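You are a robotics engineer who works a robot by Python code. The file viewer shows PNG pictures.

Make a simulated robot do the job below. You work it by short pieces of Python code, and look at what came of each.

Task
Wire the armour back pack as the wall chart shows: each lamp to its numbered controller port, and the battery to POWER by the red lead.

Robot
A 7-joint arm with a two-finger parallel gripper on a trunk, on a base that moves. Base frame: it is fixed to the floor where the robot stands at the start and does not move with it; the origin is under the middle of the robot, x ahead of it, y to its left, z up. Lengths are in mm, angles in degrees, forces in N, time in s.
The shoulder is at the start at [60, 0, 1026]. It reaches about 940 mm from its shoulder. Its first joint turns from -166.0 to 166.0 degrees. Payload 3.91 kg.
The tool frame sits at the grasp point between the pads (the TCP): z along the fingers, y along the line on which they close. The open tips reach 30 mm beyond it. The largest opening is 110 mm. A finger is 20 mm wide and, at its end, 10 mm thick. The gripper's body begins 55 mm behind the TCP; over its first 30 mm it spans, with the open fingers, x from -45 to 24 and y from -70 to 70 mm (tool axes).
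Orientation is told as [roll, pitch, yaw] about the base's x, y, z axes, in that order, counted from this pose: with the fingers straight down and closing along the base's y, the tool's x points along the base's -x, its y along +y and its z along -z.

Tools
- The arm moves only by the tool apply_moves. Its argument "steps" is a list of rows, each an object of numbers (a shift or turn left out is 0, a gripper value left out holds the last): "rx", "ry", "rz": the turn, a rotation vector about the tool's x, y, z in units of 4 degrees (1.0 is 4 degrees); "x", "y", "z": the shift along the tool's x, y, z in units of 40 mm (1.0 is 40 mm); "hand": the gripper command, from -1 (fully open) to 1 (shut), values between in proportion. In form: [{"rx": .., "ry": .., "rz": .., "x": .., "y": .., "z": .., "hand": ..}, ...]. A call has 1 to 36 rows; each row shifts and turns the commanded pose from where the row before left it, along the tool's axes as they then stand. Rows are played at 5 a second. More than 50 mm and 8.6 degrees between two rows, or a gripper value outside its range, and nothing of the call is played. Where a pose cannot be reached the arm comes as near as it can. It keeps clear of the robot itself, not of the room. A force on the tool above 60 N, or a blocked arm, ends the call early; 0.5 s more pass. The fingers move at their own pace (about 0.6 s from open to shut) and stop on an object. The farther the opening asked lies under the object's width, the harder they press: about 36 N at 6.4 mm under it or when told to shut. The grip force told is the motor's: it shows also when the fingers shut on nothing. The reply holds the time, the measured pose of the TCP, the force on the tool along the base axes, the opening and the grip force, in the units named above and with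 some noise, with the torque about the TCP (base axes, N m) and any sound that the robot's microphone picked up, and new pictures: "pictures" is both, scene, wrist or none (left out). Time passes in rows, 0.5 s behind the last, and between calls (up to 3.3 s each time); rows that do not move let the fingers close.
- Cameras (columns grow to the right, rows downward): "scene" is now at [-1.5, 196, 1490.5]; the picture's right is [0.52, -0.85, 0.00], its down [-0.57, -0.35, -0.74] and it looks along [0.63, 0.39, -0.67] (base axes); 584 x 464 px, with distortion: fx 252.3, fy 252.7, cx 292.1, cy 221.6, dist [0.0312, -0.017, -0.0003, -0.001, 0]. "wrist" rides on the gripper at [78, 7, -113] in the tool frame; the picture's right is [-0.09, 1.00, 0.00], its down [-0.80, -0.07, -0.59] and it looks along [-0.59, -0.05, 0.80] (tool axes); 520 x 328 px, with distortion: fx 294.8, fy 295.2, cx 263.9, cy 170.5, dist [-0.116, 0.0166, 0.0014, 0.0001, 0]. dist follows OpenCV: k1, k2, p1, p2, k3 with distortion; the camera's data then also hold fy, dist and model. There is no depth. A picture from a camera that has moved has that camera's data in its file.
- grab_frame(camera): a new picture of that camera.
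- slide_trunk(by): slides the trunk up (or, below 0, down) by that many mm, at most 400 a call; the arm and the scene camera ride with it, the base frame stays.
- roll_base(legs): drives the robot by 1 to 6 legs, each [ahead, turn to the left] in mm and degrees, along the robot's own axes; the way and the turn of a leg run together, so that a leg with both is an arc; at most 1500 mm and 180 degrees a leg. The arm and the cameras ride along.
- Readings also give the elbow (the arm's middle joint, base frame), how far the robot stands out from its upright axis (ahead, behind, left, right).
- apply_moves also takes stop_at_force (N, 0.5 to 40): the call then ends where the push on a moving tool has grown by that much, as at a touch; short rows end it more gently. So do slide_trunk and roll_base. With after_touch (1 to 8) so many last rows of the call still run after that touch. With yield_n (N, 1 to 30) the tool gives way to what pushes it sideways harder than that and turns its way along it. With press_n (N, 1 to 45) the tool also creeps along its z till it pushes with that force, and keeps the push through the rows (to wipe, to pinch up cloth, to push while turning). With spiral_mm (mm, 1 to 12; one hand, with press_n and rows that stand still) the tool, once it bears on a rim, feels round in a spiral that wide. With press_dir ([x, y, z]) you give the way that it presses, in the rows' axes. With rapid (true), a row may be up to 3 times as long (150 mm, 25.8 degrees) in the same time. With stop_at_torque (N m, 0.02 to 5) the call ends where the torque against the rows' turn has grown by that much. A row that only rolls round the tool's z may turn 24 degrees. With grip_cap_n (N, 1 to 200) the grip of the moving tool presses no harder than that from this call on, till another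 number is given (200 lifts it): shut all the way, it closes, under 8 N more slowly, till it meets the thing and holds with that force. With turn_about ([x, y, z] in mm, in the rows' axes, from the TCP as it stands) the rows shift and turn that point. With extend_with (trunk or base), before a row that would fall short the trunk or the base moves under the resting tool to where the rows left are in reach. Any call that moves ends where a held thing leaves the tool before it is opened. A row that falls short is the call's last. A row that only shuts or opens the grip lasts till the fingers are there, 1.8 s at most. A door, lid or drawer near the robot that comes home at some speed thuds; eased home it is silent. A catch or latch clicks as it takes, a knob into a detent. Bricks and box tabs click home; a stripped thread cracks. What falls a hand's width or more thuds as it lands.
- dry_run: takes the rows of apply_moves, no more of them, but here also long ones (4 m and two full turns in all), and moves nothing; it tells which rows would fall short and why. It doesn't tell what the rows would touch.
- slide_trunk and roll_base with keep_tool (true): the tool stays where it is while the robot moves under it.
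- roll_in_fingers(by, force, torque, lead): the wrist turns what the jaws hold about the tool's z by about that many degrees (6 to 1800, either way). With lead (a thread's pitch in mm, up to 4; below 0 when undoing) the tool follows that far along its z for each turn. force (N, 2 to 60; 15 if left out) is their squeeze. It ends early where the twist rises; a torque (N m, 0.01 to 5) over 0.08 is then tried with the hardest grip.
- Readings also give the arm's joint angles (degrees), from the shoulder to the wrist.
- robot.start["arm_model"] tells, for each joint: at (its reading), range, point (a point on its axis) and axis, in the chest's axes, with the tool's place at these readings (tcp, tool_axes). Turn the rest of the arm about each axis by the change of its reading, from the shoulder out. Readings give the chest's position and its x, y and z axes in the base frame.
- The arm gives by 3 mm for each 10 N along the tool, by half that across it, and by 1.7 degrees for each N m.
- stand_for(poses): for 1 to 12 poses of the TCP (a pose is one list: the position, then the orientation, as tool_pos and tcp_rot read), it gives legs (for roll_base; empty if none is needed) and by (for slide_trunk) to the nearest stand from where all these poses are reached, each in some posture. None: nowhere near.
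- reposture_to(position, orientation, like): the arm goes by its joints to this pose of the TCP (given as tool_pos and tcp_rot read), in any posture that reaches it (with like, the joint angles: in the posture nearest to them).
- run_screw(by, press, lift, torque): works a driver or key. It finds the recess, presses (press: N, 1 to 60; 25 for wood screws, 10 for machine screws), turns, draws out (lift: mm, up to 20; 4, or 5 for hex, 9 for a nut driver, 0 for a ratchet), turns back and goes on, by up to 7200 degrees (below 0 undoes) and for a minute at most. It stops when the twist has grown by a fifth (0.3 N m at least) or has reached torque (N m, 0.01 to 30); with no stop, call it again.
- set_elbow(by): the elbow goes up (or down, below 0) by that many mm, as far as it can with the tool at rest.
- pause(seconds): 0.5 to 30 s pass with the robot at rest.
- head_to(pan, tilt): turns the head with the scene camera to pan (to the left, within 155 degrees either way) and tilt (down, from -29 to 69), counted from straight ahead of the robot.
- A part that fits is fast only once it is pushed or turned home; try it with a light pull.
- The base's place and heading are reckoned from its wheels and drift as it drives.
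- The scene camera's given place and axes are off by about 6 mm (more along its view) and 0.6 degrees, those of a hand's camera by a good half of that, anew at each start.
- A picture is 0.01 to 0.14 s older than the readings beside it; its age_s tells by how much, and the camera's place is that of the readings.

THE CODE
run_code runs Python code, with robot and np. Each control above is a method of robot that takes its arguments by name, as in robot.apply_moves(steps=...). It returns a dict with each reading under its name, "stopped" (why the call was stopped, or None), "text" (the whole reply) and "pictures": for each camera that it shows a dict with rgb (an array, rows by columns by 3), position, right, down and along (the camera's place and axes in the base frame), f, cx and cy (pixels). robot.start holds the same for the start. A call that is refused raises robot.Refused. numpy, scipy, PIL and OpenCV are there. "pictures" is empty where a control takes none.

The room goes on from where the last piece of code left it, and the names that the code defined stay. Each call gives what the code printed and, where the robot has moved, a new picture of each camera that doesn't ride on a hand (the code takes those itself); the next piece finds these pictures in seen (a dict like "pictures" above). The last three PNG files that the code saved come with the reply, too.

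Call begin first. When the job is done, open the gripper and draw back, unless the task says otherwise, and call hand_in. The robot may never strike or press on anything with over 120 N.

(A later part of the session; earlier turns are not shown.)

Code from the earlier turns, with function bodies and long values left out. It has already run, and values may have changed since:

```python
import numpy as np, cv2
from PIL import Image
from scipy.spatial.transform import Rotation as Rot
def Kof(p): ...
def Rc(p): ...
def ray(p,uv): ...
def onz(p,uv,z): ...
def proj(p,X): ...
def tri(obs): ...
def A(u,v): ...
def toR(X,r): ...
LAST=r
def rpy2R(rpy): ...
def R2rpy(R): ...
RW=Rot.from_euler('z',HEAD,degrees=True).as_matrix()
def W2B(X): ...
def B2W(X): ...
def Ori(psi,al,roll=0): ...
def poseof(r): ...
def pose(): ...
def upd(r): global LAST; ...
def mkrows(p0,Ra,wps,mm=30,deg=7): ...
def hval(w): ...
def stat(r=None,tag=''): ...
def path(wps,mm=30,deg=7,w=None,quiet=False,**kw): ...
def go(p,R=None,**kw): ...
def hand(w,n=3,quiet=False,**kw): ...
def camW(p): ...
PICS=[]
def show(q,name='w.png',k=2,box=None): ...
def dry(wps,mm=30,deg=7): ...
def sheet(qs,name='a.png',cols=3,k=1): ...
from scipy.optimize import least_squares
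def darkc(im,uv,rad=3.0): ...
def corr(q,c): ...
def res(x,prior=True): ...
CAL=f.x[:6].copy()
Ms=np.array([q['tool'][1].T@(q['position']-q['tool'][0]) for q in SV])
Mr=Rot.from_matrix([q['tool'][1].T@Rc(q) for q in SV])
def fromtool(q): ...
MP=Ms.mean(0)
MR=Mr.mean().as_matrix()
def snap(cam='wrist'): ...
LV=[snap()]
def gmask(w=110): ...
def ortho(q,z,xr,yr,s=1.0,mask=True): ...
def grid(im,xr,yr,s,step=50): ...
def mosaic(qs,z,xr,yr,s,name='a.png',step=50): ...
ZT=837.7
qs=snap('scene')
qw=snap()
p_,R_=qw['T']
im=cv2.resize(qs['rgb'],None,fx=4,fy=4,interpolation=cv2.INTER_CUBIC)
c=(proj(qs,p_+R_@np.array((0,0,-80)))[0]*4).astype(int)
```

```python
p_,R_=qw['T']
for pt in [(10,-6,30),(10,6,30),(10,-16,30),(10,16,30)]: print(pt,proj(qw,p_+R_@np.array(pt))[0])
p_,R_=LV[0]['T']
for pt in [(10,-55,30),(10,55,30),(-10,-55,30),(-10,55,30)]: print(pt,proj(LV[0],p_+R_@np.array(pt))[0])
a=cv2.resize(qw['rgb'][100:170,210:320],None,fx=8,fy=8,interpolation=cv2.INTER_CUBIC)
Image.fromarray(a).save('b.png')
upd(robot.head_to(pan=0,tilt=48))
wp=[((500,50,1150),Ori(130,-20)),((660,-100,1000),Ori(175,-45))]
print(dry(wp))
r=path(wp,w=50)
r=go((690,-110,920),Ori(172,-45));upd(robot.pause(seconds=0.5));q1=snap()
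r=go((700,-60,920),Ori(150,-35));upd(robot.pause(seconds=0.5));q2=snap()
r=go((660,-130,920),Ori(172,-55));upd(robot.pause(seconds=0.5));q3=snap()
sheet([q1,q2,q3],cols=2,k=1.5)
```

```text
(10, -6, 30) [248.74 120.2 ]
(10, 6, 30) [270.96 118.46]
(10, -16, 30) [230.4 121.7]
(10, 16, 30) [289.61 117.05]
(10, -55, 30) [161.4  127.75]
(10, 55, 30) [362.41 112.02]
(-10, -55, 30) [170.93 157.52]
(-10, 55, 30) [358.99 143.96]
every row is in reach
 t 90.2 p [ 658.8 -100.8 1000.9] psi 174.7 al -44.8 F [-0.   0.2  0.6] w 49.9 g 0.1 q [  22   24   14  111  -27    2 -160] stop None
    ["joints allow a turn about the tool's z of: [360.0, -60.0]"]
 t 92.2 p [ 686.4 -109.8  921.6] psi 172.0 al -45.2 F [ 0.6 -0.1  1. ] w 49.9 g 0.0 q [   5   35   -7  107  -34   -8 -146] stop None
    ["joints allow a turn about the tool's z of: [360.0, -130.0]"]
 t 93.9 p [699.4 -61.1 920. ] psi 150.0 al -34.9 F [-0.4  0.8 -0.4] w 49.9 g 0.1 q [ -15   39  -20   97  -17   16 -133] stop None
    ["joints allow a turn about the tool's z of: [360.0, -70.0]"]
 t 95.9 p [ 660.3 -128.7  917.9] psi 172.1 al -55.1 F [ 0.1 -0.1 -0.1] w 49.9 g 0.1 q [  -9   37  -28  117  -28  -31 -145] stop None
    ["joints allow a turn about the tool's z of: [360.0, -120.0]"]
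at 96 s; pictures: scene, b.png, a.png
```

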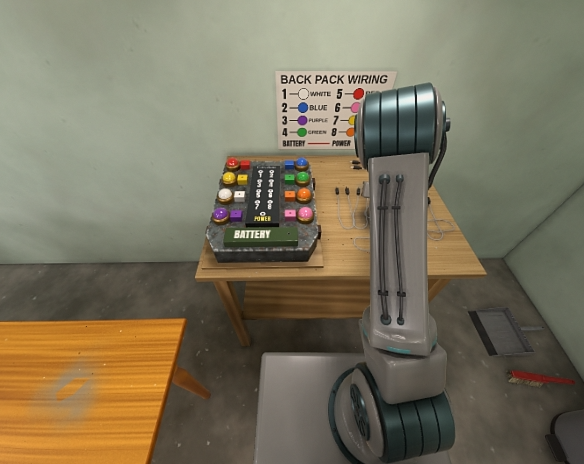

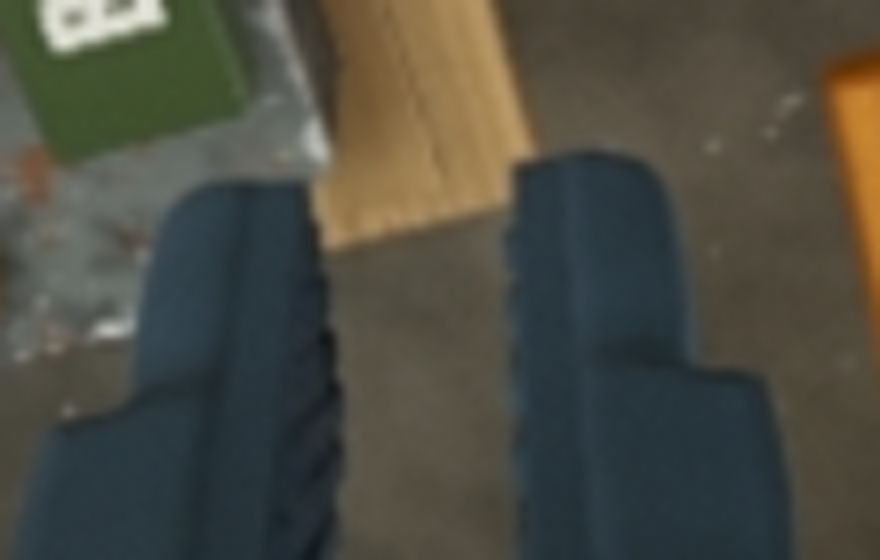

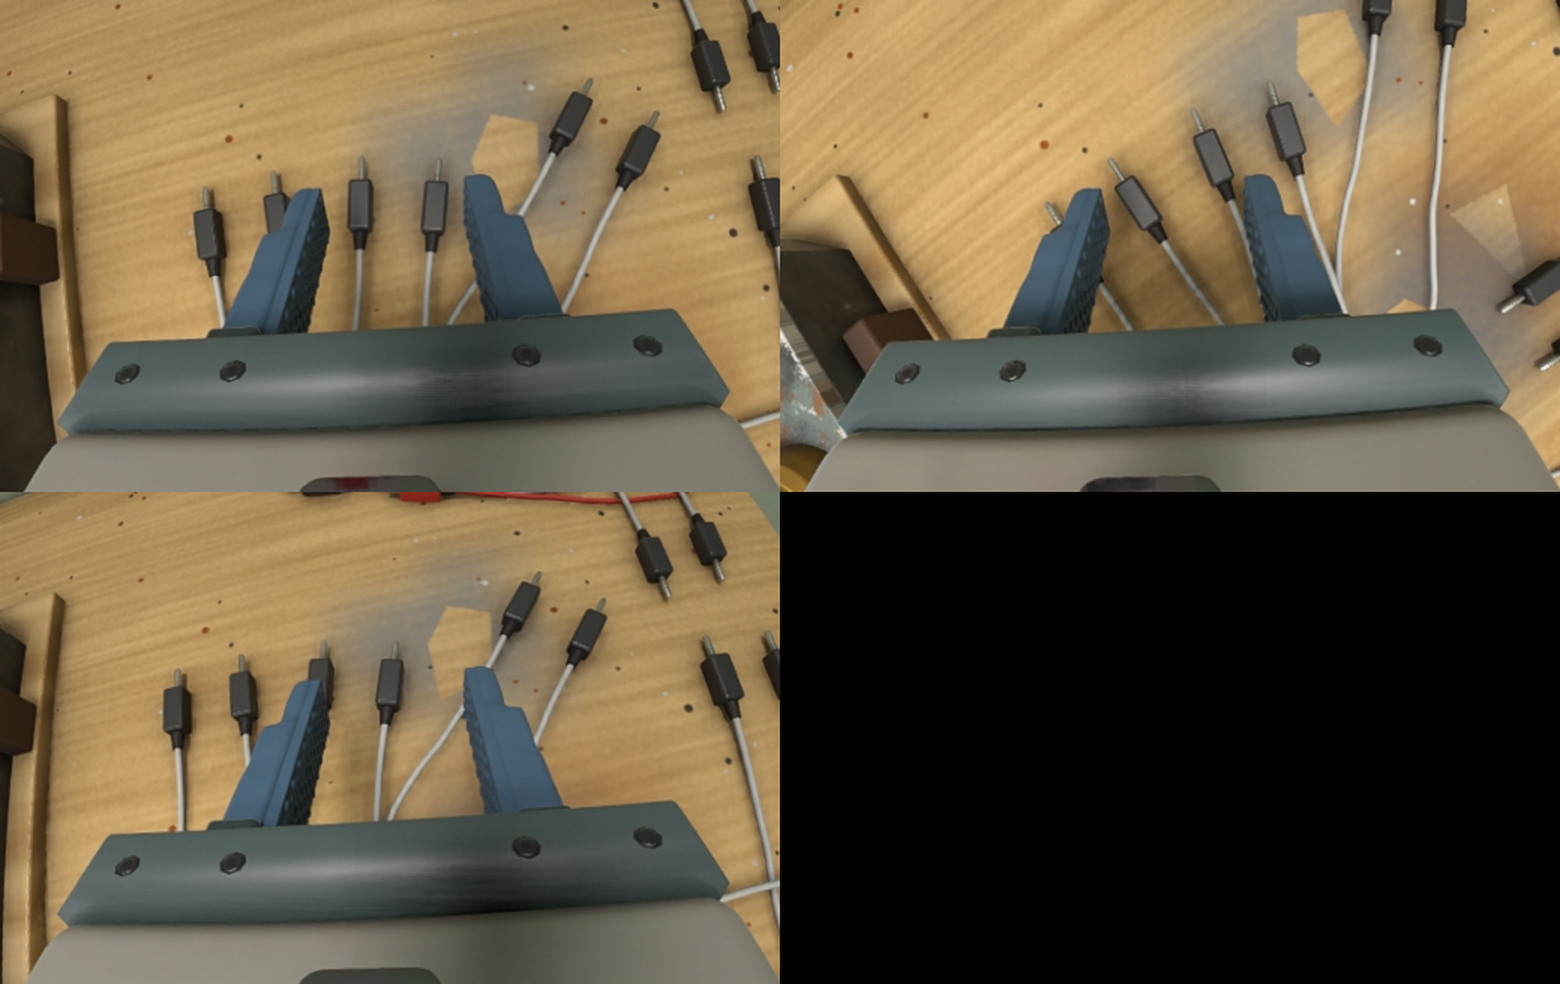

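```python
def crop(q,X,half=35,k=8):
    uv=proj(q,X)[0];x0,y0=int(uv[0])-half,int(uv[1])-half
    pad=cv2.copyMakeBorder(q['rgb'],200,200,200,200,cv2.BORDER_CONSTANT)
    x0=int(np.clip(x0,-200,q['rgb'].shape[1]+200-2*half));y0=int(np.clip(y0,-200,q['rgb'].shape[0]+200-2*half))
    im=cv2.resize(pad[y0+200:y0+200+2*half,x0+200:x0+200+2*half],None,fx=k,fy=k,interpolation=cv2.INTER_CUBIC)
    return im,(lambda P:(proj(q,P)-[x0,y0]+.5)*k-.5)
def plugR(yaw,pitch=0,roll=0): return Rot.from_euler('ZYX',[yaw,pitch,roll],degrees=True).as_matrix()
DIM=dict(L=24.,W=12.,H=12.,pin=13.,rel=10.)
def plugparts(c,R,D=None):
    D=D or DIM;L,W,H=D['L'],D['W'],D['H'];e=1.2
    box=[]
    for sx in(-1,1):
        for sy in(-1,1):
            for sz in(-1,1):
                box+=[(sx*L/2,sy*(W/2-e),sz*(H/2-e)),(sx*(L/2-e),sy*W/2,sz*(H/2-e)),(sx*(L/2-e),sy*(W/2-e),sz*H/2)]
    t=np.linspace(0,2*np.pi,12,endpoint=False)
    ring=lambda x,r:[(x,r*np.cos(a),r*np.sin(a)) for a in t]
    rel=ring(-L/2,4.2)+ring(-L/2-D['rel'],2.8)
    pin=ring(L/2,1.75)+ring(L/2+D['pin']-1.5,1.75)+ring(L/2+D['pin'],.5)
    return [np.array(c)+np.array(a)@R.T for a in(box,rel,pin)]
def drawplug(im,f,c,R,col=(0,255,0)):
    for P in plugparts(c,R):
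        h=cv2.convexHull((f(P)*16).astype(np.int32));cv2.polylines(im,[h],True,col,1,cv2.LINE_AA,4)
def silcost(q,c,R,D,cache={},half=32,k=4,box=None):
    pass
ims=[]
for q in (q1,q2,q3,LV[3],LV[5],LV[6]):
    im,f_=crop(q,(723,-130,843),35,7);ims.append(im)
sheet(ims,cols=3)
```

```text
at 96 s; pictures: a.png
```

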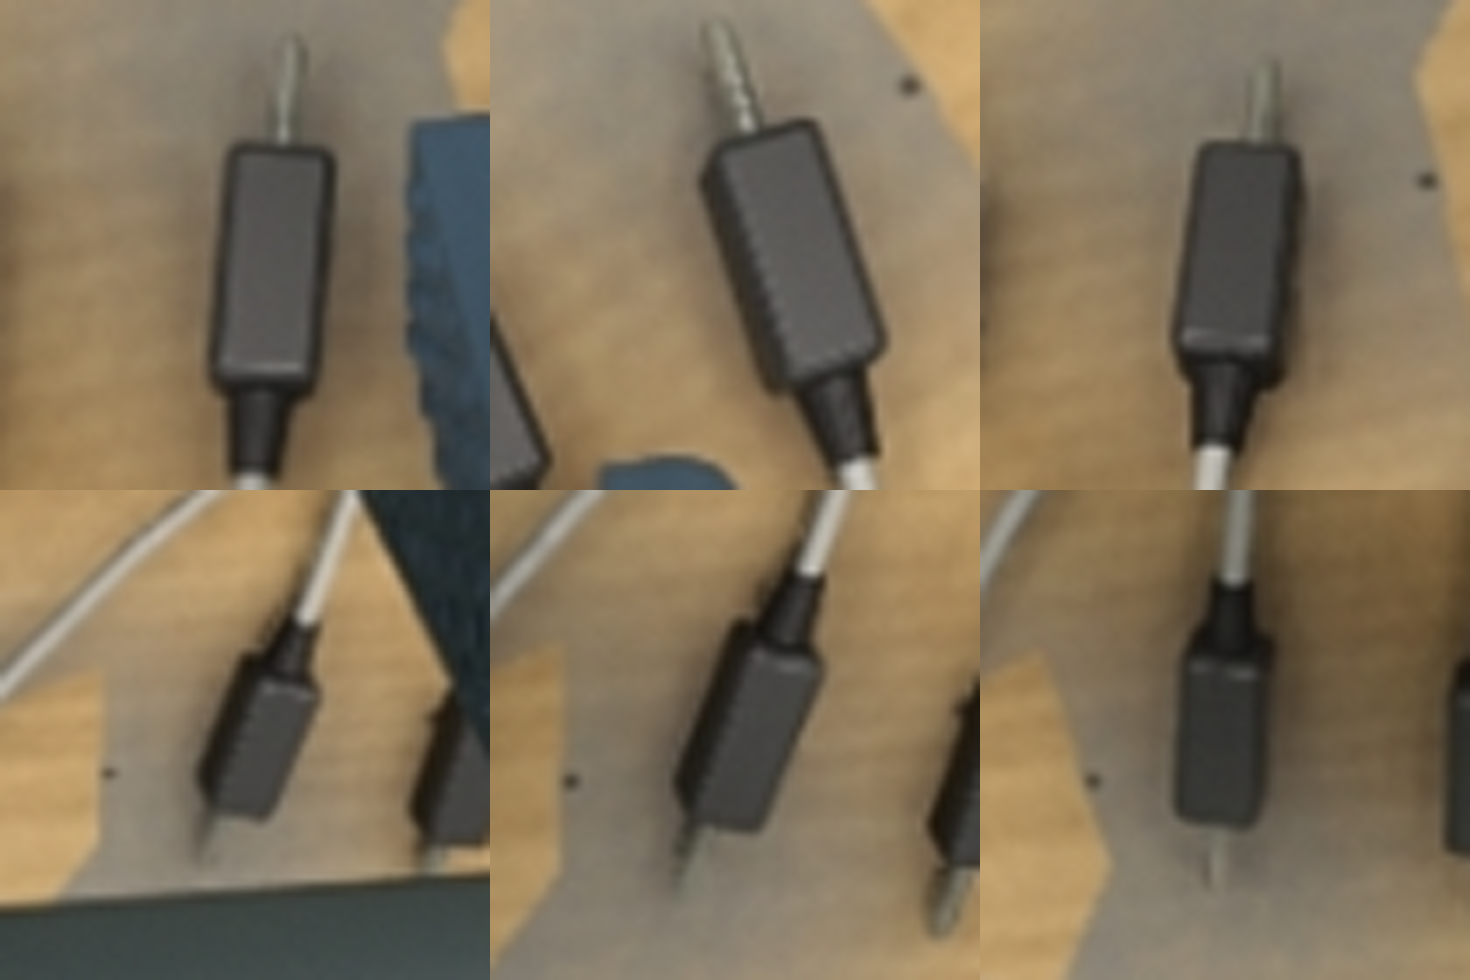

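```python
from scipy.ndimage import map_coordinates
from scipy.optimize import minimize
def gray(q,red=False):
    key='g1' if red else 'g0'
    if key not in q:
        a=q['rgb'].astype('f');g=a[:,:,1] if red else a.max(2)
        q[key]=np.minimum(g,125)
    return q[key]
def outline(H,n=1.0):
    H=cv2.convexHull(H.astype('f'))[:,0].astype(float);c=H.mean(0)
    E=np.roll(H,-1,0)-H;l=np.linalg.norm(E,axis=1)+1e-9;cum=np.r_[0,np.cumsum(l)]
    t=(np.arange(80)+.5)/80*cum[-1];i=np.searchsorted(cum,t)-1
    P=H[i]+E[i]*((t-cum[i])/l[i])[:,None];N=np.stack([E[i,1],-E[i,0]],1)/l[i][:,None]
    N*=np.sign(((P-c)*N).sum(1))[:,None]
    return P,N,H,cum[-1]
def inside(P,H,m=0.5):
    E=np.roll(H,-1,0)-H;N=np.stack([E[:,1],-E[:,0]],1);N/=np.linalg.norm(N,axis=1)[:,None]+1e-9
    N*=np.sign(((H-H.mean(0))*N).sum(1))[:,None]
    return (((P[:,None]-H[None])*N[None]).sum(2)).max(1)<m
def silscore(q,c,R,D=None,red=False,d=0.9,off=(0,0)):
    b,rl,pn=[proj(q,P)+off for P in plugparts(c,R,D)];g=gray(q,red)
    Pb,Nb,Hb,lb=outline(b);Pr,Nr,Hr,lr=outline(rl)
    sc=0
    for P,N,Ho,l in((Pb,Nb,Hr,lb),(Pr,Nr,Hb,lr)):
        k=~inside(P,Ho,0)
        a=map_coordinates(g,(P+N*d).T[::-1],order=1,mode='nearest')-map_coordinates(g,(P-N*d).T[::-1],order=1,mode='nearest')
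        sc+=(a*k).sum()*l/80
    return sc/(lb+0.5*lr)
qs_=[q1,q2,q3,LV[3],LV[5],LV[6]]
def cost(x):
    D=dict(L=x[3],W=x[4],H=x[5],pin=13,rel=x[6]);c=(x[0],x[1],x[7]);R=plugR(x[2])
    return -sum(silscore(q,c,R,D,off=x[8+2*i:10+2*i]) for i,q in enumerate(qs_))+1.0*(x[8:]**2).sum()
x=np.r_[722,-130,-12,24,11,11,10,843.2,np.zeros(12)]
for it in range(2):
    f_=minimize(cost,x,method='Powell',options=dict(xtol=1e-2,ftol=1e-4,direc=np.eye(20)*.3));x=f_.x;print(f_.fun,x)
DIM.update(L=x[3],W=x[4],H=x[5],rel=x[6])
ims=[]
for i,q in enumerate(qs_):
    im,f_=crop(q,(723,-130,843),35,7);drawplug(im,lambda P:f_(P)+7*x[8+2*i:10+2*i],(x[0],x[1],x[7]),plugR(x[2]));ims.append(im)
sheet(ims,cols=3)
```

```text
-230.95429185952827 [ 721.18 -130.64  -16.84   25.45   11.99   11.46    8.61  843.57    1.66    0.47   -0.02    0.53    0.37    0.24    0.81    0.23    0.69   -0.55   -0.
    0.22]
-230.9664515320458 [ 721.18 -130.64  -16.83   25.45   11.99   11.46    8.61  843.57    1.66    0.47   -0.01    0.53    0.36    0.24    0.82    0.23    0.69   -0.55   -0.
    0.21]
at 96 s; pictures: a.png
```

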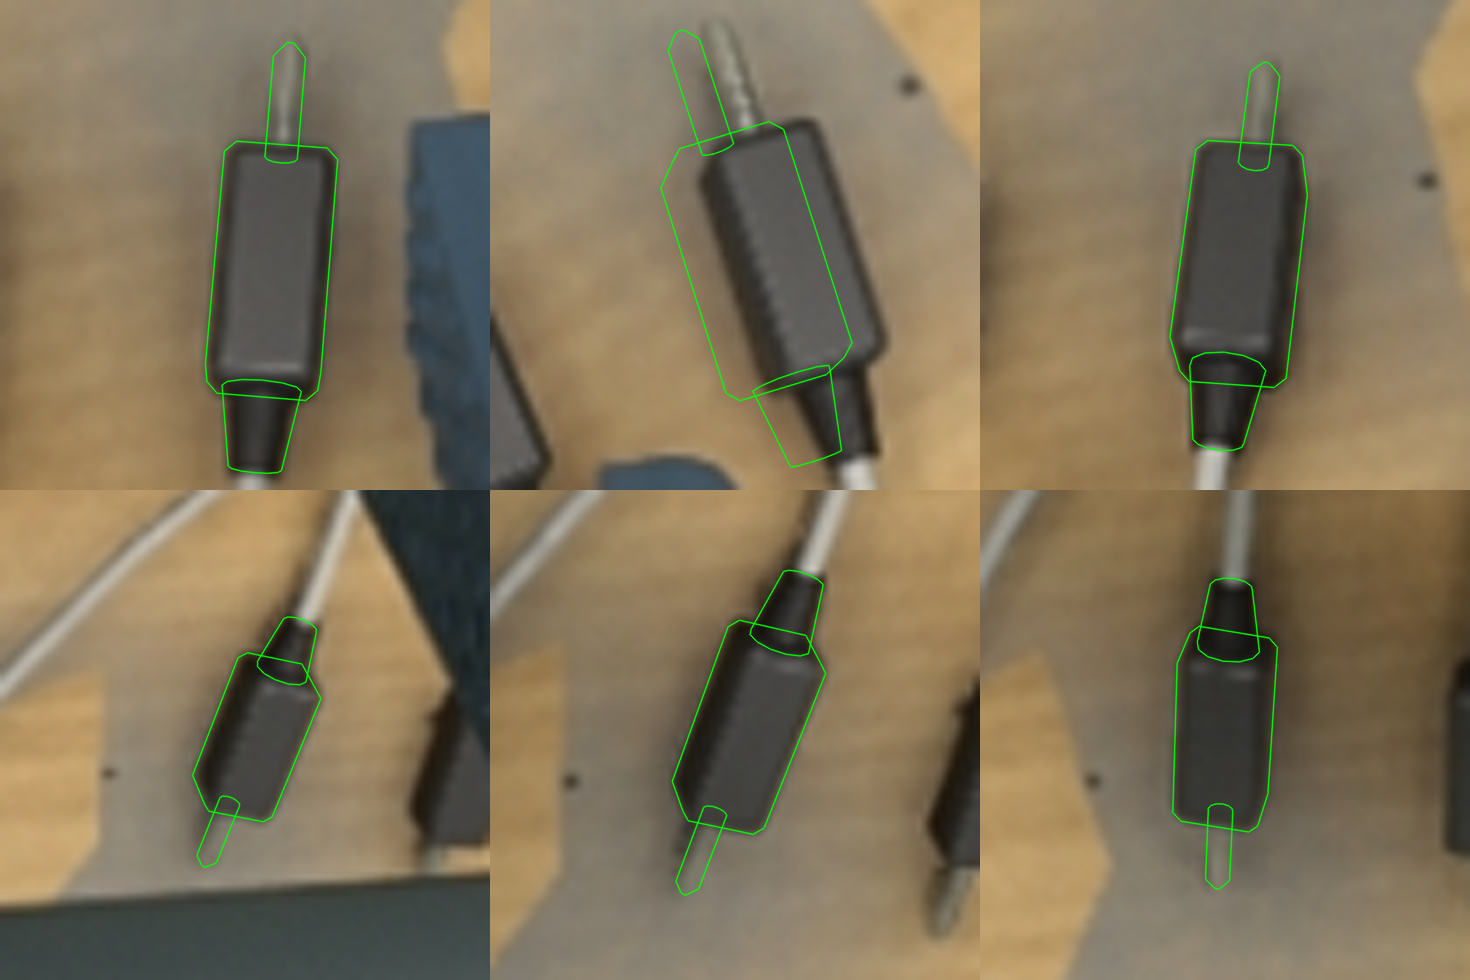

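```python
DIM.update(L=25.2,W=11.6,H=11.6,pin=13.5,rel=8.6)
HC=5.6
TOFF=np.array([-0.8,0.5,0.])   # pad centre relative to camera-derived TCP
def fitplug(q,x,y,yaw,z=None,rng=6,dyaw=12,red=False):
    z=ZT+HC if z is None else z
    best=[]
    for a in np.arange(-dyaw,dyaw+.1,6):
        R=plugR(yaw+a)
        for dx in np.arange(-rng,rng+.1,1.5):
            for dy in np.arange(-rng,rng+.1,1.5):
                best.append((silscore(q,(x+dx,y+dy,z),R,red=red,d=1.6),x+dx,y+dy,yaw+a))
    best.sort(reverse=True);x0=np.array(best[0][1:])
    f=minimize(lambda v:-silscore(q,(v[0],v[1],z),plugR(v[2]),red=red,d=1.1),x0,method='Nelder-Mead',options=dict(initial_simplex=x0+np.vstack([np.zeros(3),np.diag([1,1,3])]),xatol=.03,fatol=.01))
    return np.array([f.x[0],f.x[1],z]),f.x[2],-f.fun
def graspT(c,yaw,th=55,clear=1.5,back=16.0):
    R=Ori(yaw+180,-th);d=plugR(yaw)[:,0]
    low=np.array(c)+d*(DIM['L']/2-back);low[2]=c[2]-HC+clear
    return low-R@(np.array([-10,0,30.])+TOFF),R
def rel(q,wps,mm=20,deg=6,w=None,quiet=False,**kw):
    rows=mkrows(q['T'][0],q['T'][1],wps,mm,deg)
    if w is not None: rows[0]['hand']=hval(w)
    r=upd(robot.apply_moves(steps=rows,**kw))
    if not quiet or r['stopped']: stat(r)
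    return r
def look(t=0.5):
    upd(robot.pause(seconds=t));return snap()
def viewplug(q,c,R,half=45,k=6):
    im,f_=crop(q,c,half,k);drawplug(im,f_,c,R);return im
c,yaw=np.array([721.2,-130.6,ZT+HC]),-16.8
gp,gR=graspT(c,yaw)
r=go(gp+[0,0,25],gR,w=28);qa=look()
c,yaw,sc=fitplug(qa,c[0],c[1],yaw);print(c,yaw,sc)
gp,gR=graspT(c,yaw)
r=rel(qa,[(gp+[0,0,6],gR)],mm=8);qb=look()
c2,yaw2,sc=fitplug(qb,c[0],c[1],yaw,rng=3,dyaw=0);print(c2,yaw2,sc,qb['T'][0]-gp)
sheet([viewplug(qa,c,plugR(yaw)),viewplug(qb,c2,plugR(yaw2))],cols=2)
```

```text
t 97.2 p [ 701.1 -123.5  892.5] psi 163.2 al -54.9 F [ 0.1  1.1 -0.6] w 27.8 g 0.1 q [ -16   45  -32  109  -14  -24 -144] stop None
    ["joints allow a turn about the tool's z of: [360.0, -130.0]"]
[ 721.02 -131.68  843.3 ] -17.077469038255813 47.03951284093077
 t 98.5 p [ 698.7 -125.5  869.9] psi 163.3 al -54.9 F [ 0.6  0.6 -0.1] w 27.8 g 0.1 q [ -16   48  -32  109  -13  -27 -144] stop None
    ["joints allow a turn about the tool's z of: [360.0, -130.0]"]
[ 721.23 -132.78  843.3 ] -16.825879728589044 36.52960965585653 [-0.4  -1.33  5.28]
at 99 s; pictures: scene, a.png
```

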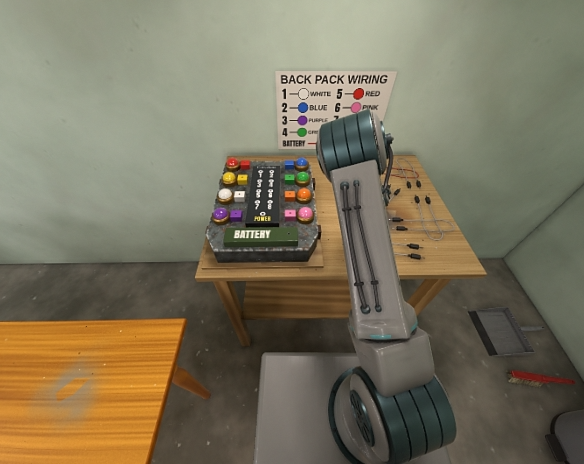

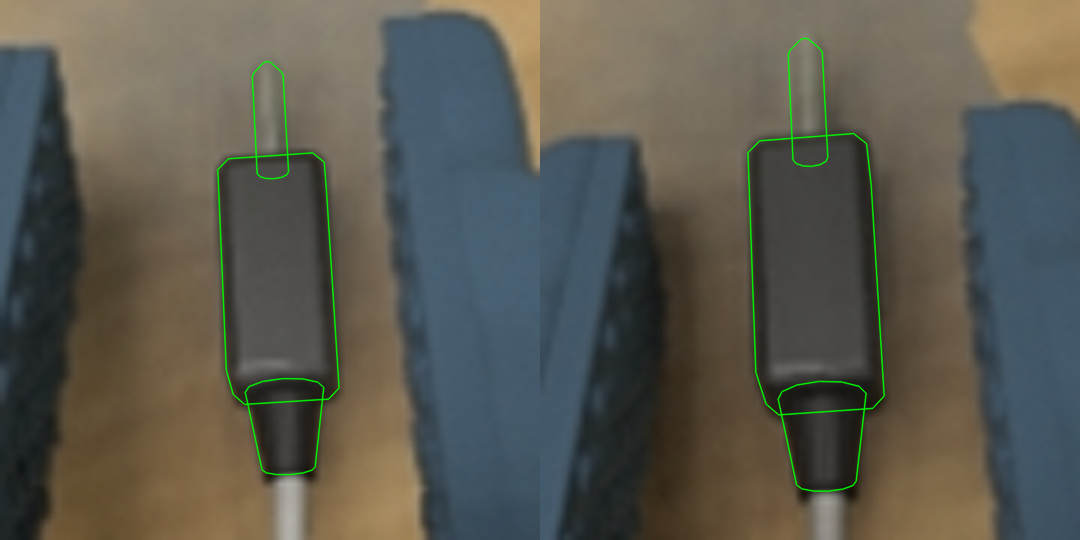

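```python
def mv(d,n=None,mm=10,w=None,quiet=False,**kw):
    p_,R_=pose();d=np.array(d,float);n=n or int(max(1,np.ceil(np.linalg.norm(d)/mm)))
    t=R_.T@d/n/40;rows=[dict(x=float(t[0]),y=float(t[1]),z=float(t[2])) for i in range(n)]
    if w is not None: rows[0]['hand']=hval(w)
    r=upd(robot.apply_moves(steps=rows,**kw))
    if not quiet or r['stopped']: stat(r)
    return r
gp,gR=graspT(c2,yaw2)
d=gp-qb['T'][0];print(d)
r=mv(d+[0,0,2],mm=3,stop_at_force=3)
r=mv([0,0,-6],n=6,stop_at_force=3)
qc=look();stat();print(qc['T'][0]-gp)
```

```text
[ 0.57  0.14 -5.28]
 t 99.7 p [ 699.9 -127.   866. ] psi 163.3 al -54.9 F [ 0.2  0.9 -0.1] w 27.8 g 0.0 q [ -15   48  -32  109  -13  -27 -144] stop None
    ["joints allow a turn about the tool's z of: [360.0, -130.0]"]
 t 100.9 p [ 698.9 -127.8  866.6] psi 163.1 al -55.0 F [-0.8  1.   1.1] w 27.8 g 0.1 q [ -16   49  -32  109  -13  -28 -144] stop stopped in row 4: the force on the tool changed by as much as was asked; the commanded pose now lies on the row's line, as far along as the tool got
    ["joints allow a turn about the tool's z of: [360.0, -130.0]", "stopped in row 4: the force on the tool changed by as much as was asked; the commanded pose now lies on the row's line, as far along as the tool got"]
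 t 101.5 p [ 699.2 -126.5  866.1] psi 163.0 al -55.0 F [-0.2 -0.3  0.7] w 27.9 g 0.6 q [ -16   49  -32  109  -12  -28 -144] stop None
    ['mean force: [0.52, -0.36, 0.53]']
[-0.94  2.23 -1.  ]
at 101 s; pictures: scene
```

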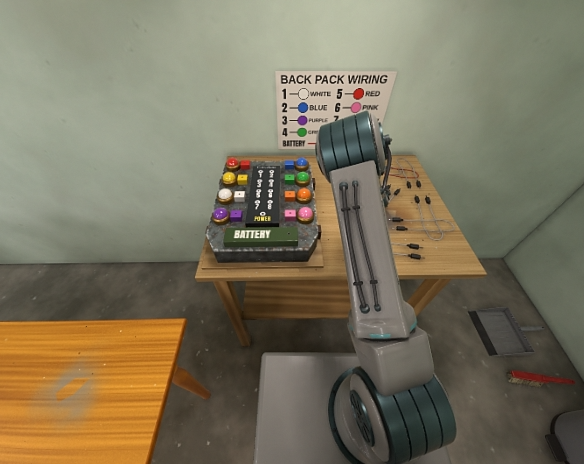

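```python
def stat(r=None,tag=''):
    r=r or LAST;p,R=poseof(r)
    h=R[:,1];psi=np.degrees(np.arctan2(-h[0],h[1]));hh=np.array([np.cos(np.radians(psi)),np.sin(np.radians(psi)),0])
    al=np.degrees(np.arctan2(R[:,2]@hh,-R[2,2]))
    print(tag,'t',r['time'],'p',p.round(1),'psi %.1f al %.1f'%(psi,al),'F',(RW.T@np.array(r['force'])).round(1),'w',r['gripper_width'],'g',r['grip_force'],'q',np.round(r['joint angles']).astype(int),'stop',r['stopped'] and r['stopped'][:150])
    ex=[l for l in r['text'].split('\n') if l.split(':')[0] not in ('time','tool_pos','tcp_rot','force','torque','gripper_width','grip_force','joint angles','elbow','trunk travel left (down, up)','robot x, y, heading','stands out','chest position','chest axes','head pan, tilt') and not l.startswith('joints allow') and l!=r['stopped']]
    if ex: print('   ',ex)
r=mv([0,0,1.0])
r=hand(0,n=4)
qd=snap()
r=mv([0,0,40],mm=10)
qe=look()
def toolplug(q,c,R): return q['T'][0]+q['T'][1]@c,q['T'][1]@R
PC=gR.T@(c2-gp);PR=gR.T@plugR(yaw2);print(PC,PR)
sheet([viewplug(q,*toolplug(q,PC,PR)) for q in(qc,qd,qe)],cols=3)
show(qe)
```

```text
t 102.8 p [ 699.2 -126.7  866.1] psi 163.2 al -54.9 F [-1.  -0.7  0.5] w 27.9 g 0.0 q [ -16   49  -32  109  -13  -28 -144] stop None
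 t 104.0 p [ 699.  -126.8  866. ] psi 163.2 al -55.2 F [-0.6 -0.4  0.1] w 10.7 g 35.9 q [ -16   49  -32  109  -12  -28 -144] stop None
    ['mean force: [-0.3, -0.1, 0.57]']
 t 105.2 p [ 698.3 -127.9  906.5] psi 163.2 al -55.2 F [-0.5  1.1  0. ] w 10.7 g 35.5 q [ -16   43  -32  109  -16  -24 -143] stop None
[-5.49  0.5  30.43] [[ 0.57  0.    0.82]
 [ 0.   -1.    0.  ]
 [ 0.82  0.   -0.57]]
at 106 s; pictures: scene, a.png, w.png
```

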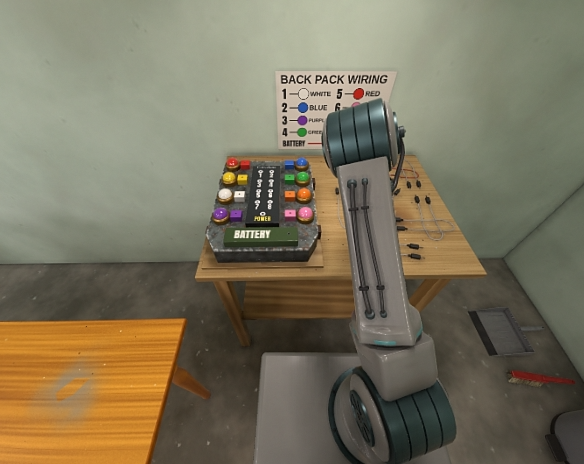

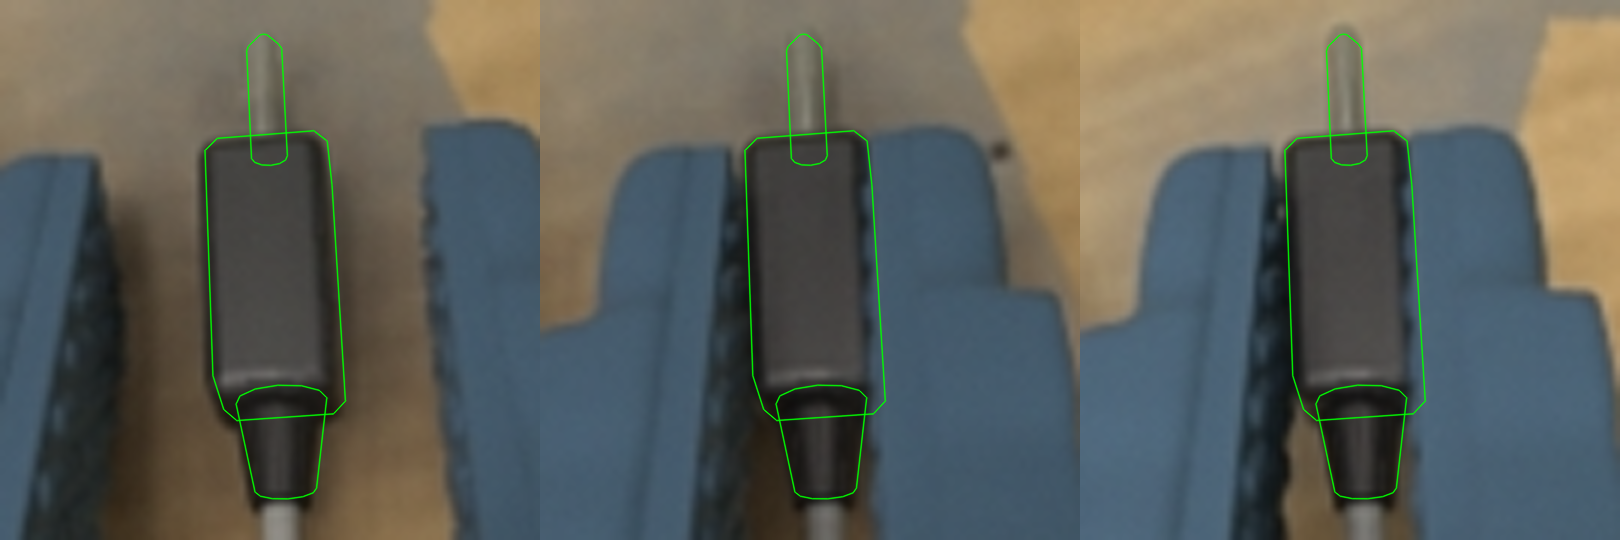

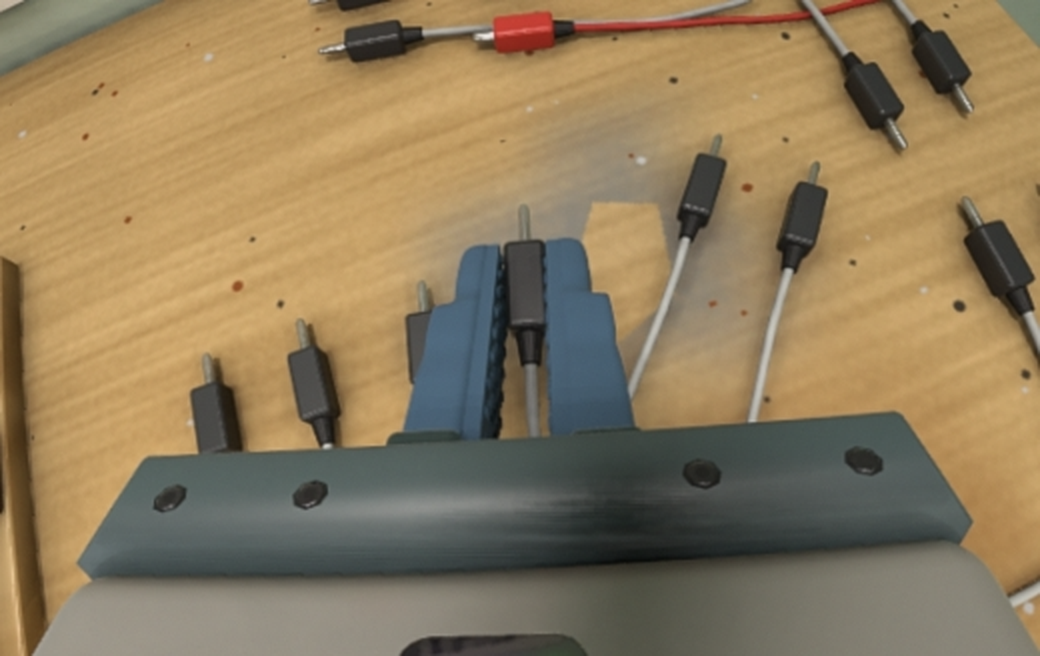

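```python
wp=[((680,-110,1000),Ori(160,-50)),((670,-70,1040),Ori(120,-20)),((670,-30,1060),Ori(80,10)),((680,20,1060),Ori(40,30)),((690,50,1060),Ori(0,35))]
print(dry(wp))
r=path(wp[:3],mm=20,deg=6)
s1=snap('scene');w1=snap()
r=path(wp[3:],mm=20,deg=6)
w2=look();s2=snap('scene')
def scrop(q,k=3): return cv2.resize(q['rgb'][70:290,190:490],None,fx=k,fy=k,interpolation=cv2.INTER_CUBIC)
sheet([scrop(s1),scrop(s2)],cols=2)
sheet([w1,w2],'w.png',cols=2,k=1.5)
```

```text
every row is in reach
 t 110.8 p [ 671.   -27.9 1059.4] psi 79.8 al 10.0 F [ 0.  -0.3  0. ] w 10.7 g 36.2 q [ -8  39 -25  67  26  79 -97] stop None
 t 114.4 p [ 690.5   48.  1061.5] psi 0.1 al 35.1 F [-0.4 -0.5  0.7] w 10.7 g 35.8 q [-38  30 -44  94  36  32 -22] stop None
at 115 s; pictures: scene, a.png, w.png
```

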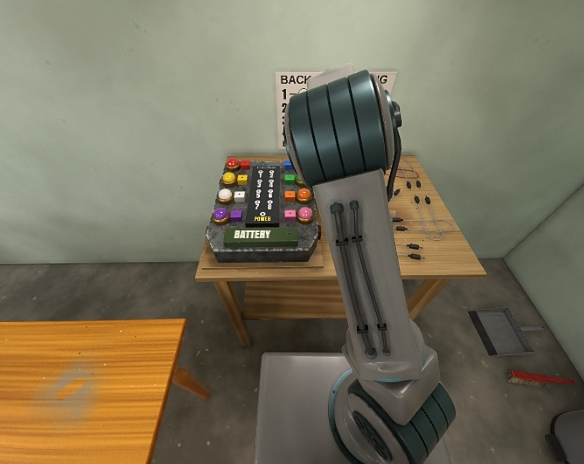

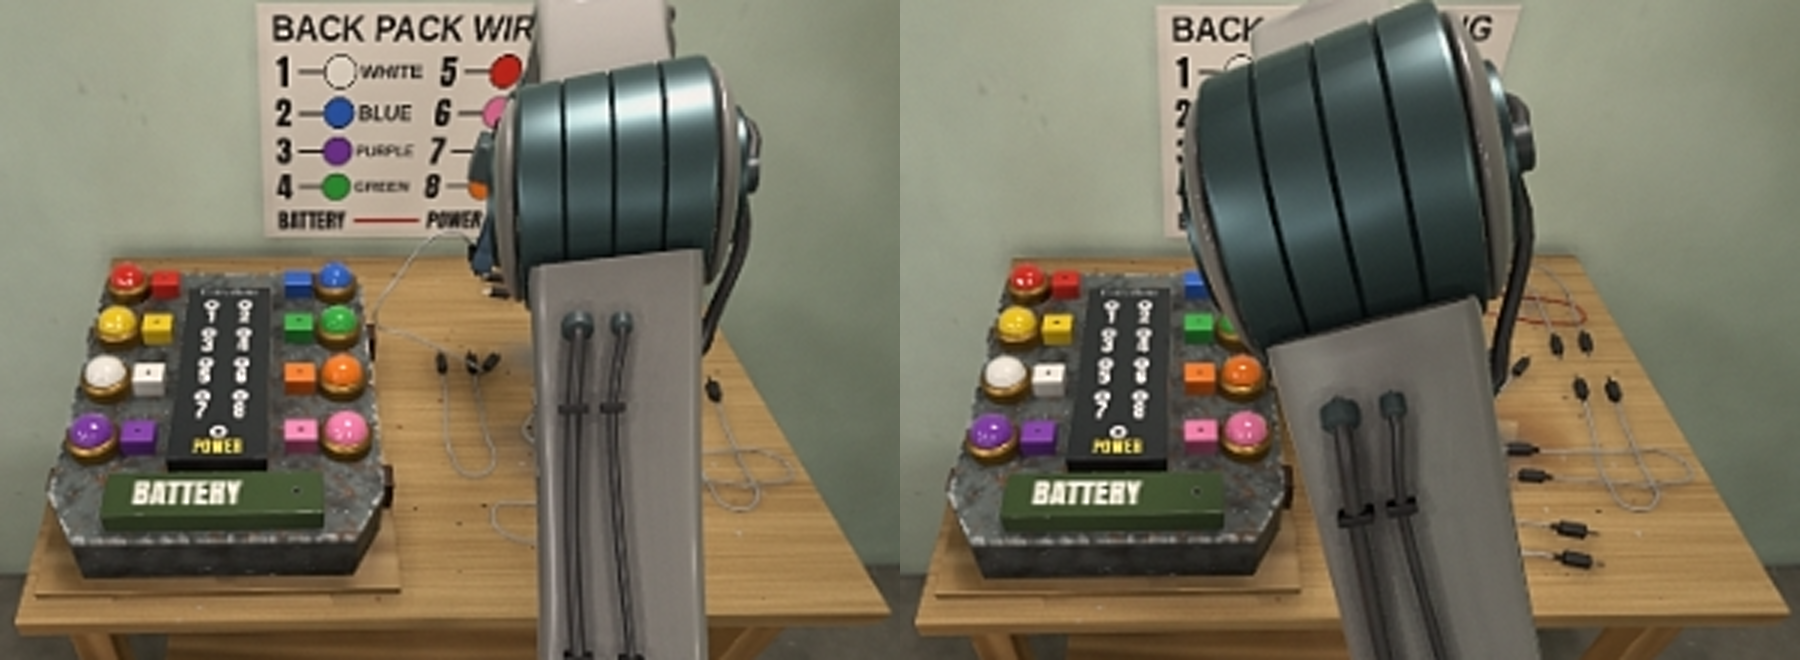

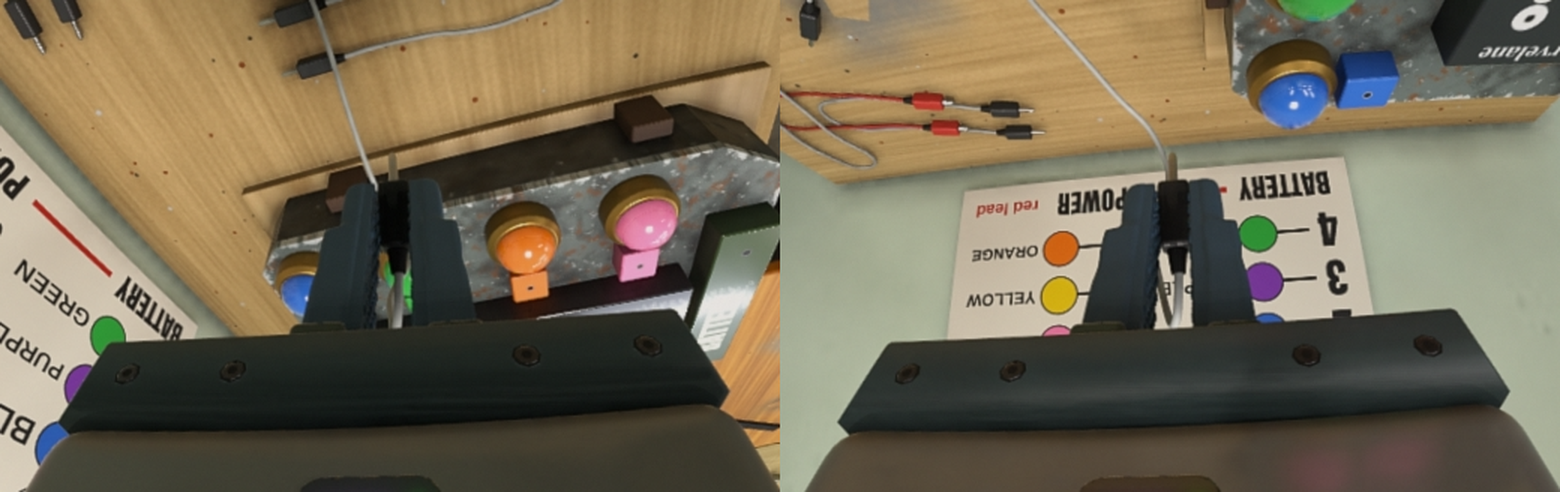

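```python
AM=robot.start['arm_model'];Q0=np.array(AM['at']);AX=np.array(AM['axis']);AX/=np.linalg.norm(AX,axis=1)[:,None];PT=np.array(AM['point']);RG=np.array(AM['range'])
def chest(r=None):
    r=r or LAST;return B2W(r['chest position']),RW.T@np.array(r['chest axes']).T
def fk(q,ch=None,full=False):
    cp,cR=ch or chest();R=np.eye(3);t=np.zeros(3);pts=[]
    for i in range(7):
        pts.append(R@PT[i]+t)
        Ri=Rot.from_rotvec(AX[i]*np.radians(q[i]-Q0[i])).as_matrix();t=t+R@(PT[i]-Ri@PT[i]);R=R@Ri
    p=cp+cR@(R@np.array(AM['tcp'])+t);Rt=cR@R@np.array(AM['tool_axes']).T
    return (p,Rt,[cp+cR@a for a in pts]) if full else (p,Rt)
def ik(p,R,q0,q3=None,ch=None):
    def e(q):
        a,b=fk(q,ch);o=np.r_[a-p,200*Rot.from_matrix(b.T@R).as_rotvec(),0.002*(q-q0)]
        return o if q3 is None else np.r_[o,0.1*(q[2]-q3)]
    q0=np.clip(np.array(q0,float),RG[:,0]+1,RG[:,1]-1)
    f=least_squares(e,q0,bounds=(RG[:,0],RG[:,1]));return f.x,np.linalg.norm(f.fun[:6])
print(fk(LAST['joint angles'])[0],pose()[0],fk(LAST['joint angles'],full=True)[2][3],B2W(LAST['elbow']))
p_,R_=pose();qn=np.array(LAST['joint angles'])
for q3 in(-20,0,20,40):
    q,e=ik(p_,R_,qn,q3);dev=max(np.linalg.norm(fk(qn+(q-qn)*t)[0]-p_) for t in np.linspace(0,1,11))
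    print(q3,q.round(),round(e,1),'dev',round(dev,1),fk(q,full=True)[2][3])
print(LAST['text'])
```

```text
[ 690.44   49.39 1062.28] [ 690.53   47.82 1061.4 ] [ 244.21  107.99 1343.11] [ 247.21  106.59 1340.6 ]
-20 [-21.  25. -20.  94.  12.  28.  -4.] 0.0 dev 7.0 [ 244.57   54.58 1356.46]
0 [-6. 24. -0. 94. -7. 27. 10.] 0.0 dev 21.0 [ 247.04   17.34 1359.18]
20 [  9.  25.  20.  94. -25.  29.  24.] 0.0 dev 41.0 [ 251.63  -19.69 1356.47]
40 [ 23.  29.  40.  94. -43.  34.  37.] 0.0 dev 70.1 [ 259.5   -61.44 1346.56]
time: 114.9
tool_pos: [473.0, 572.7, 1061.4]
tcp_rot: [-0.3, -35.1, 18.0]
force: [-0.1, -0.1, -0.3]
mean force: [-0.26, 0.16, 0.05]
torque: [-0.02, 0.03, -0.03]
gripper_width: 10.7
grip_force: 35.8
joint angles: [-37.6, 29.9, -44.4, 93.9, 36.2, 31.7, -22.2]
elbow: [32.8, 493.9, 1340.6]
trunk travel left (down, up): [-471.0, 139.0]
robot x, y, heading: [-170.7, 318.2, 17.7]
stands out: [716.0, 258.0, 258.0, 258.0]
chest position: [-170.9, 316.5, 1027.1]
chest axes: [[0.9531, 0.3025, -0.0001], [-0.3025, 0.9531, -0.0002], [0.0, 0.0002, 1.0]]
head pan, tilt: [0.0, 48.1]
at 115 s; pictures: none, as the robot has not moved
```

```python
def repost(p,R,q):
    r=upd(robot.reposture_to(position=[float(a) for a in W2B(p)],orientation=[float(a) for a in R2rpy(RW@R)],like=[float(a) for a in q]));return r
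def elbow(q3,step=25):
    p_,R_=pose();q=np.array(LAST['joint angles']);n=int(np.ceil(abs(q3-q[2])/step))
    for t in np.linspace(q[2],q3,n+1)[1:]:
        q,e=ik(p_,R_,q,t)
        if e>1: print('ik fail',e);break
        r=repost(p_,R_,q)
        if r['stopped']: break
    stat()
elbow(35)
w2=look();s2=snap('scene')
Image.fromarray(scrop(s2,4)).save('a.png');show(w2)
```

```text
t 119.9 p [ 690.8   48.4 1060.9] psi -0.0 al 35.0 F [-0.3  0.5 -0.1] w 10.7 g 36.7 q [ 21  28  36  94 -39  33  34] stop None
at 120 s; pictures: scene, a.png, w.png
```

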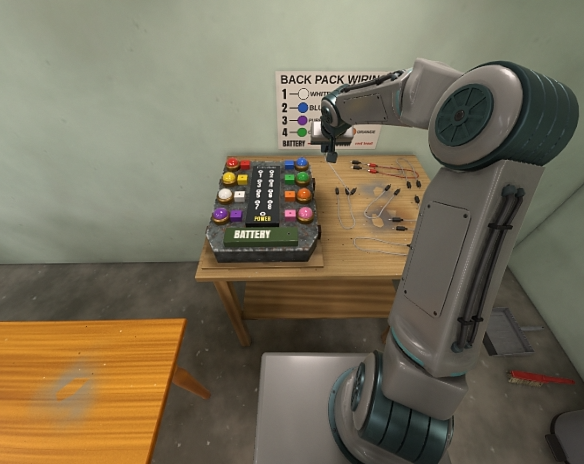

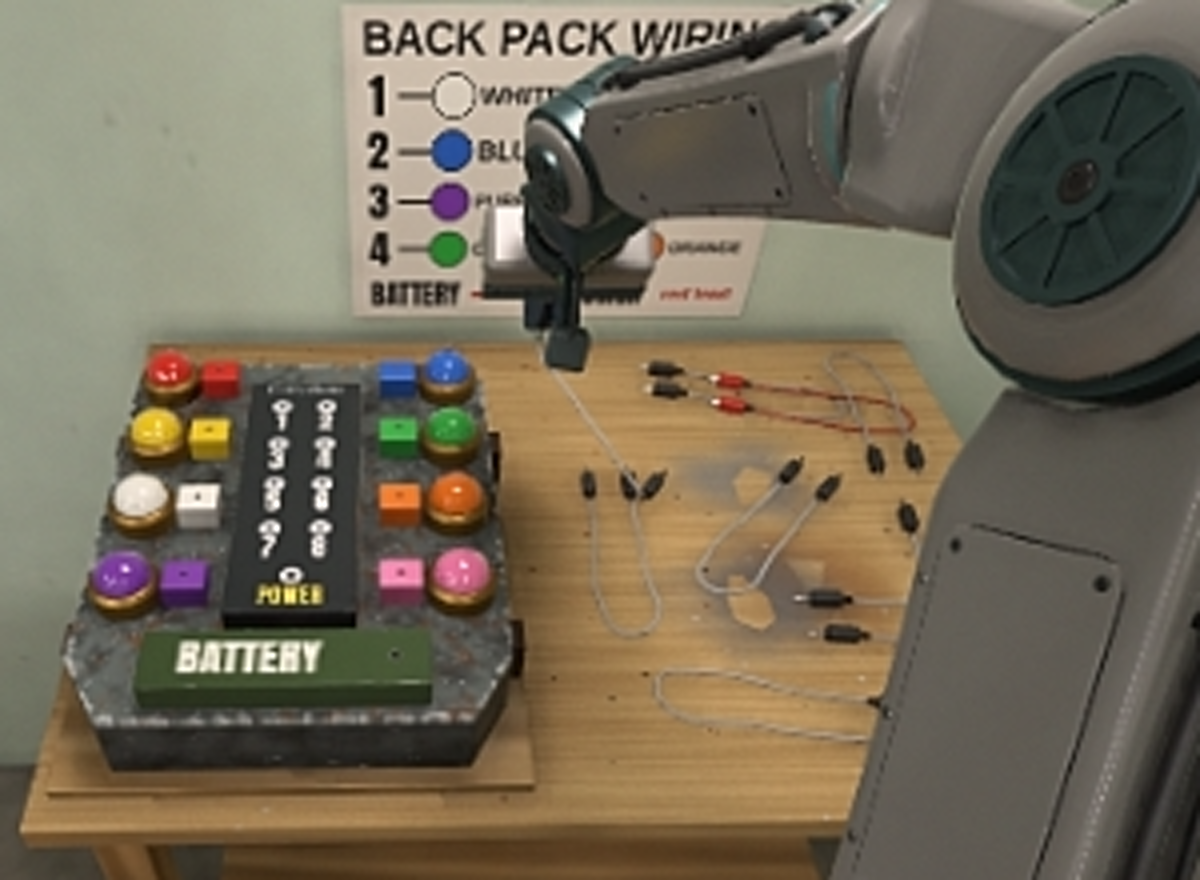

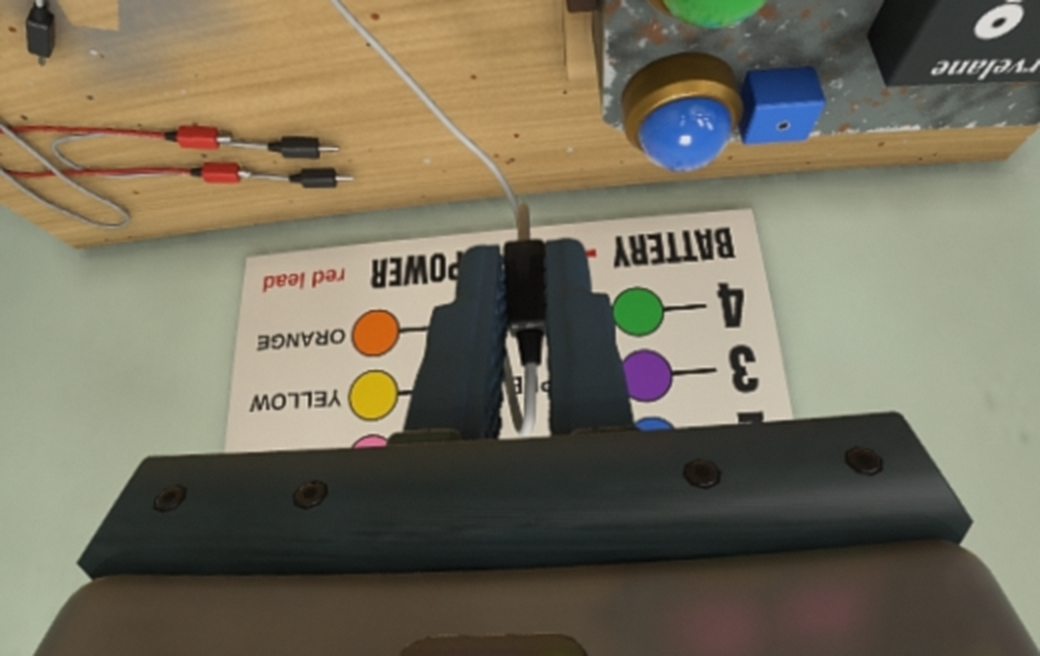

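```python
r=go((680,-20,1150),Ori(0,35),mm=15)
s1=snap('scene')
r=go((680,0,1230),Ori(0,35),mm=15)
w2=look(1.5);s2=snap('scene')
def scrop(q,k=3): return cv2.resize(q['rgb'][50:290,190:490],None,fx=k,fy=k,interpolation=cv2.INTER_CUBIC)
sheet([scrop(s1),scrop(s2)],cols=2);show(w2)
```

```text
t 122.5 p [ 679.2  -21.9 1150.6] psi 0.1 al 35.0 F [ 0.6  0.1 -0.6] w 10.7 g 36.0 q [ 35  23  44  87 -26  42  16] stop None
 t 124.4 p [ 680.4    0.  1231. ] psi 0.2 al 35.0 F [-0.5 -0.4 -0.4] w 10.7 g 35.6 q [ 32  22  47  75 -25  55  16] stop None
at 126 s; pictures: scene, a.png, w.png
```

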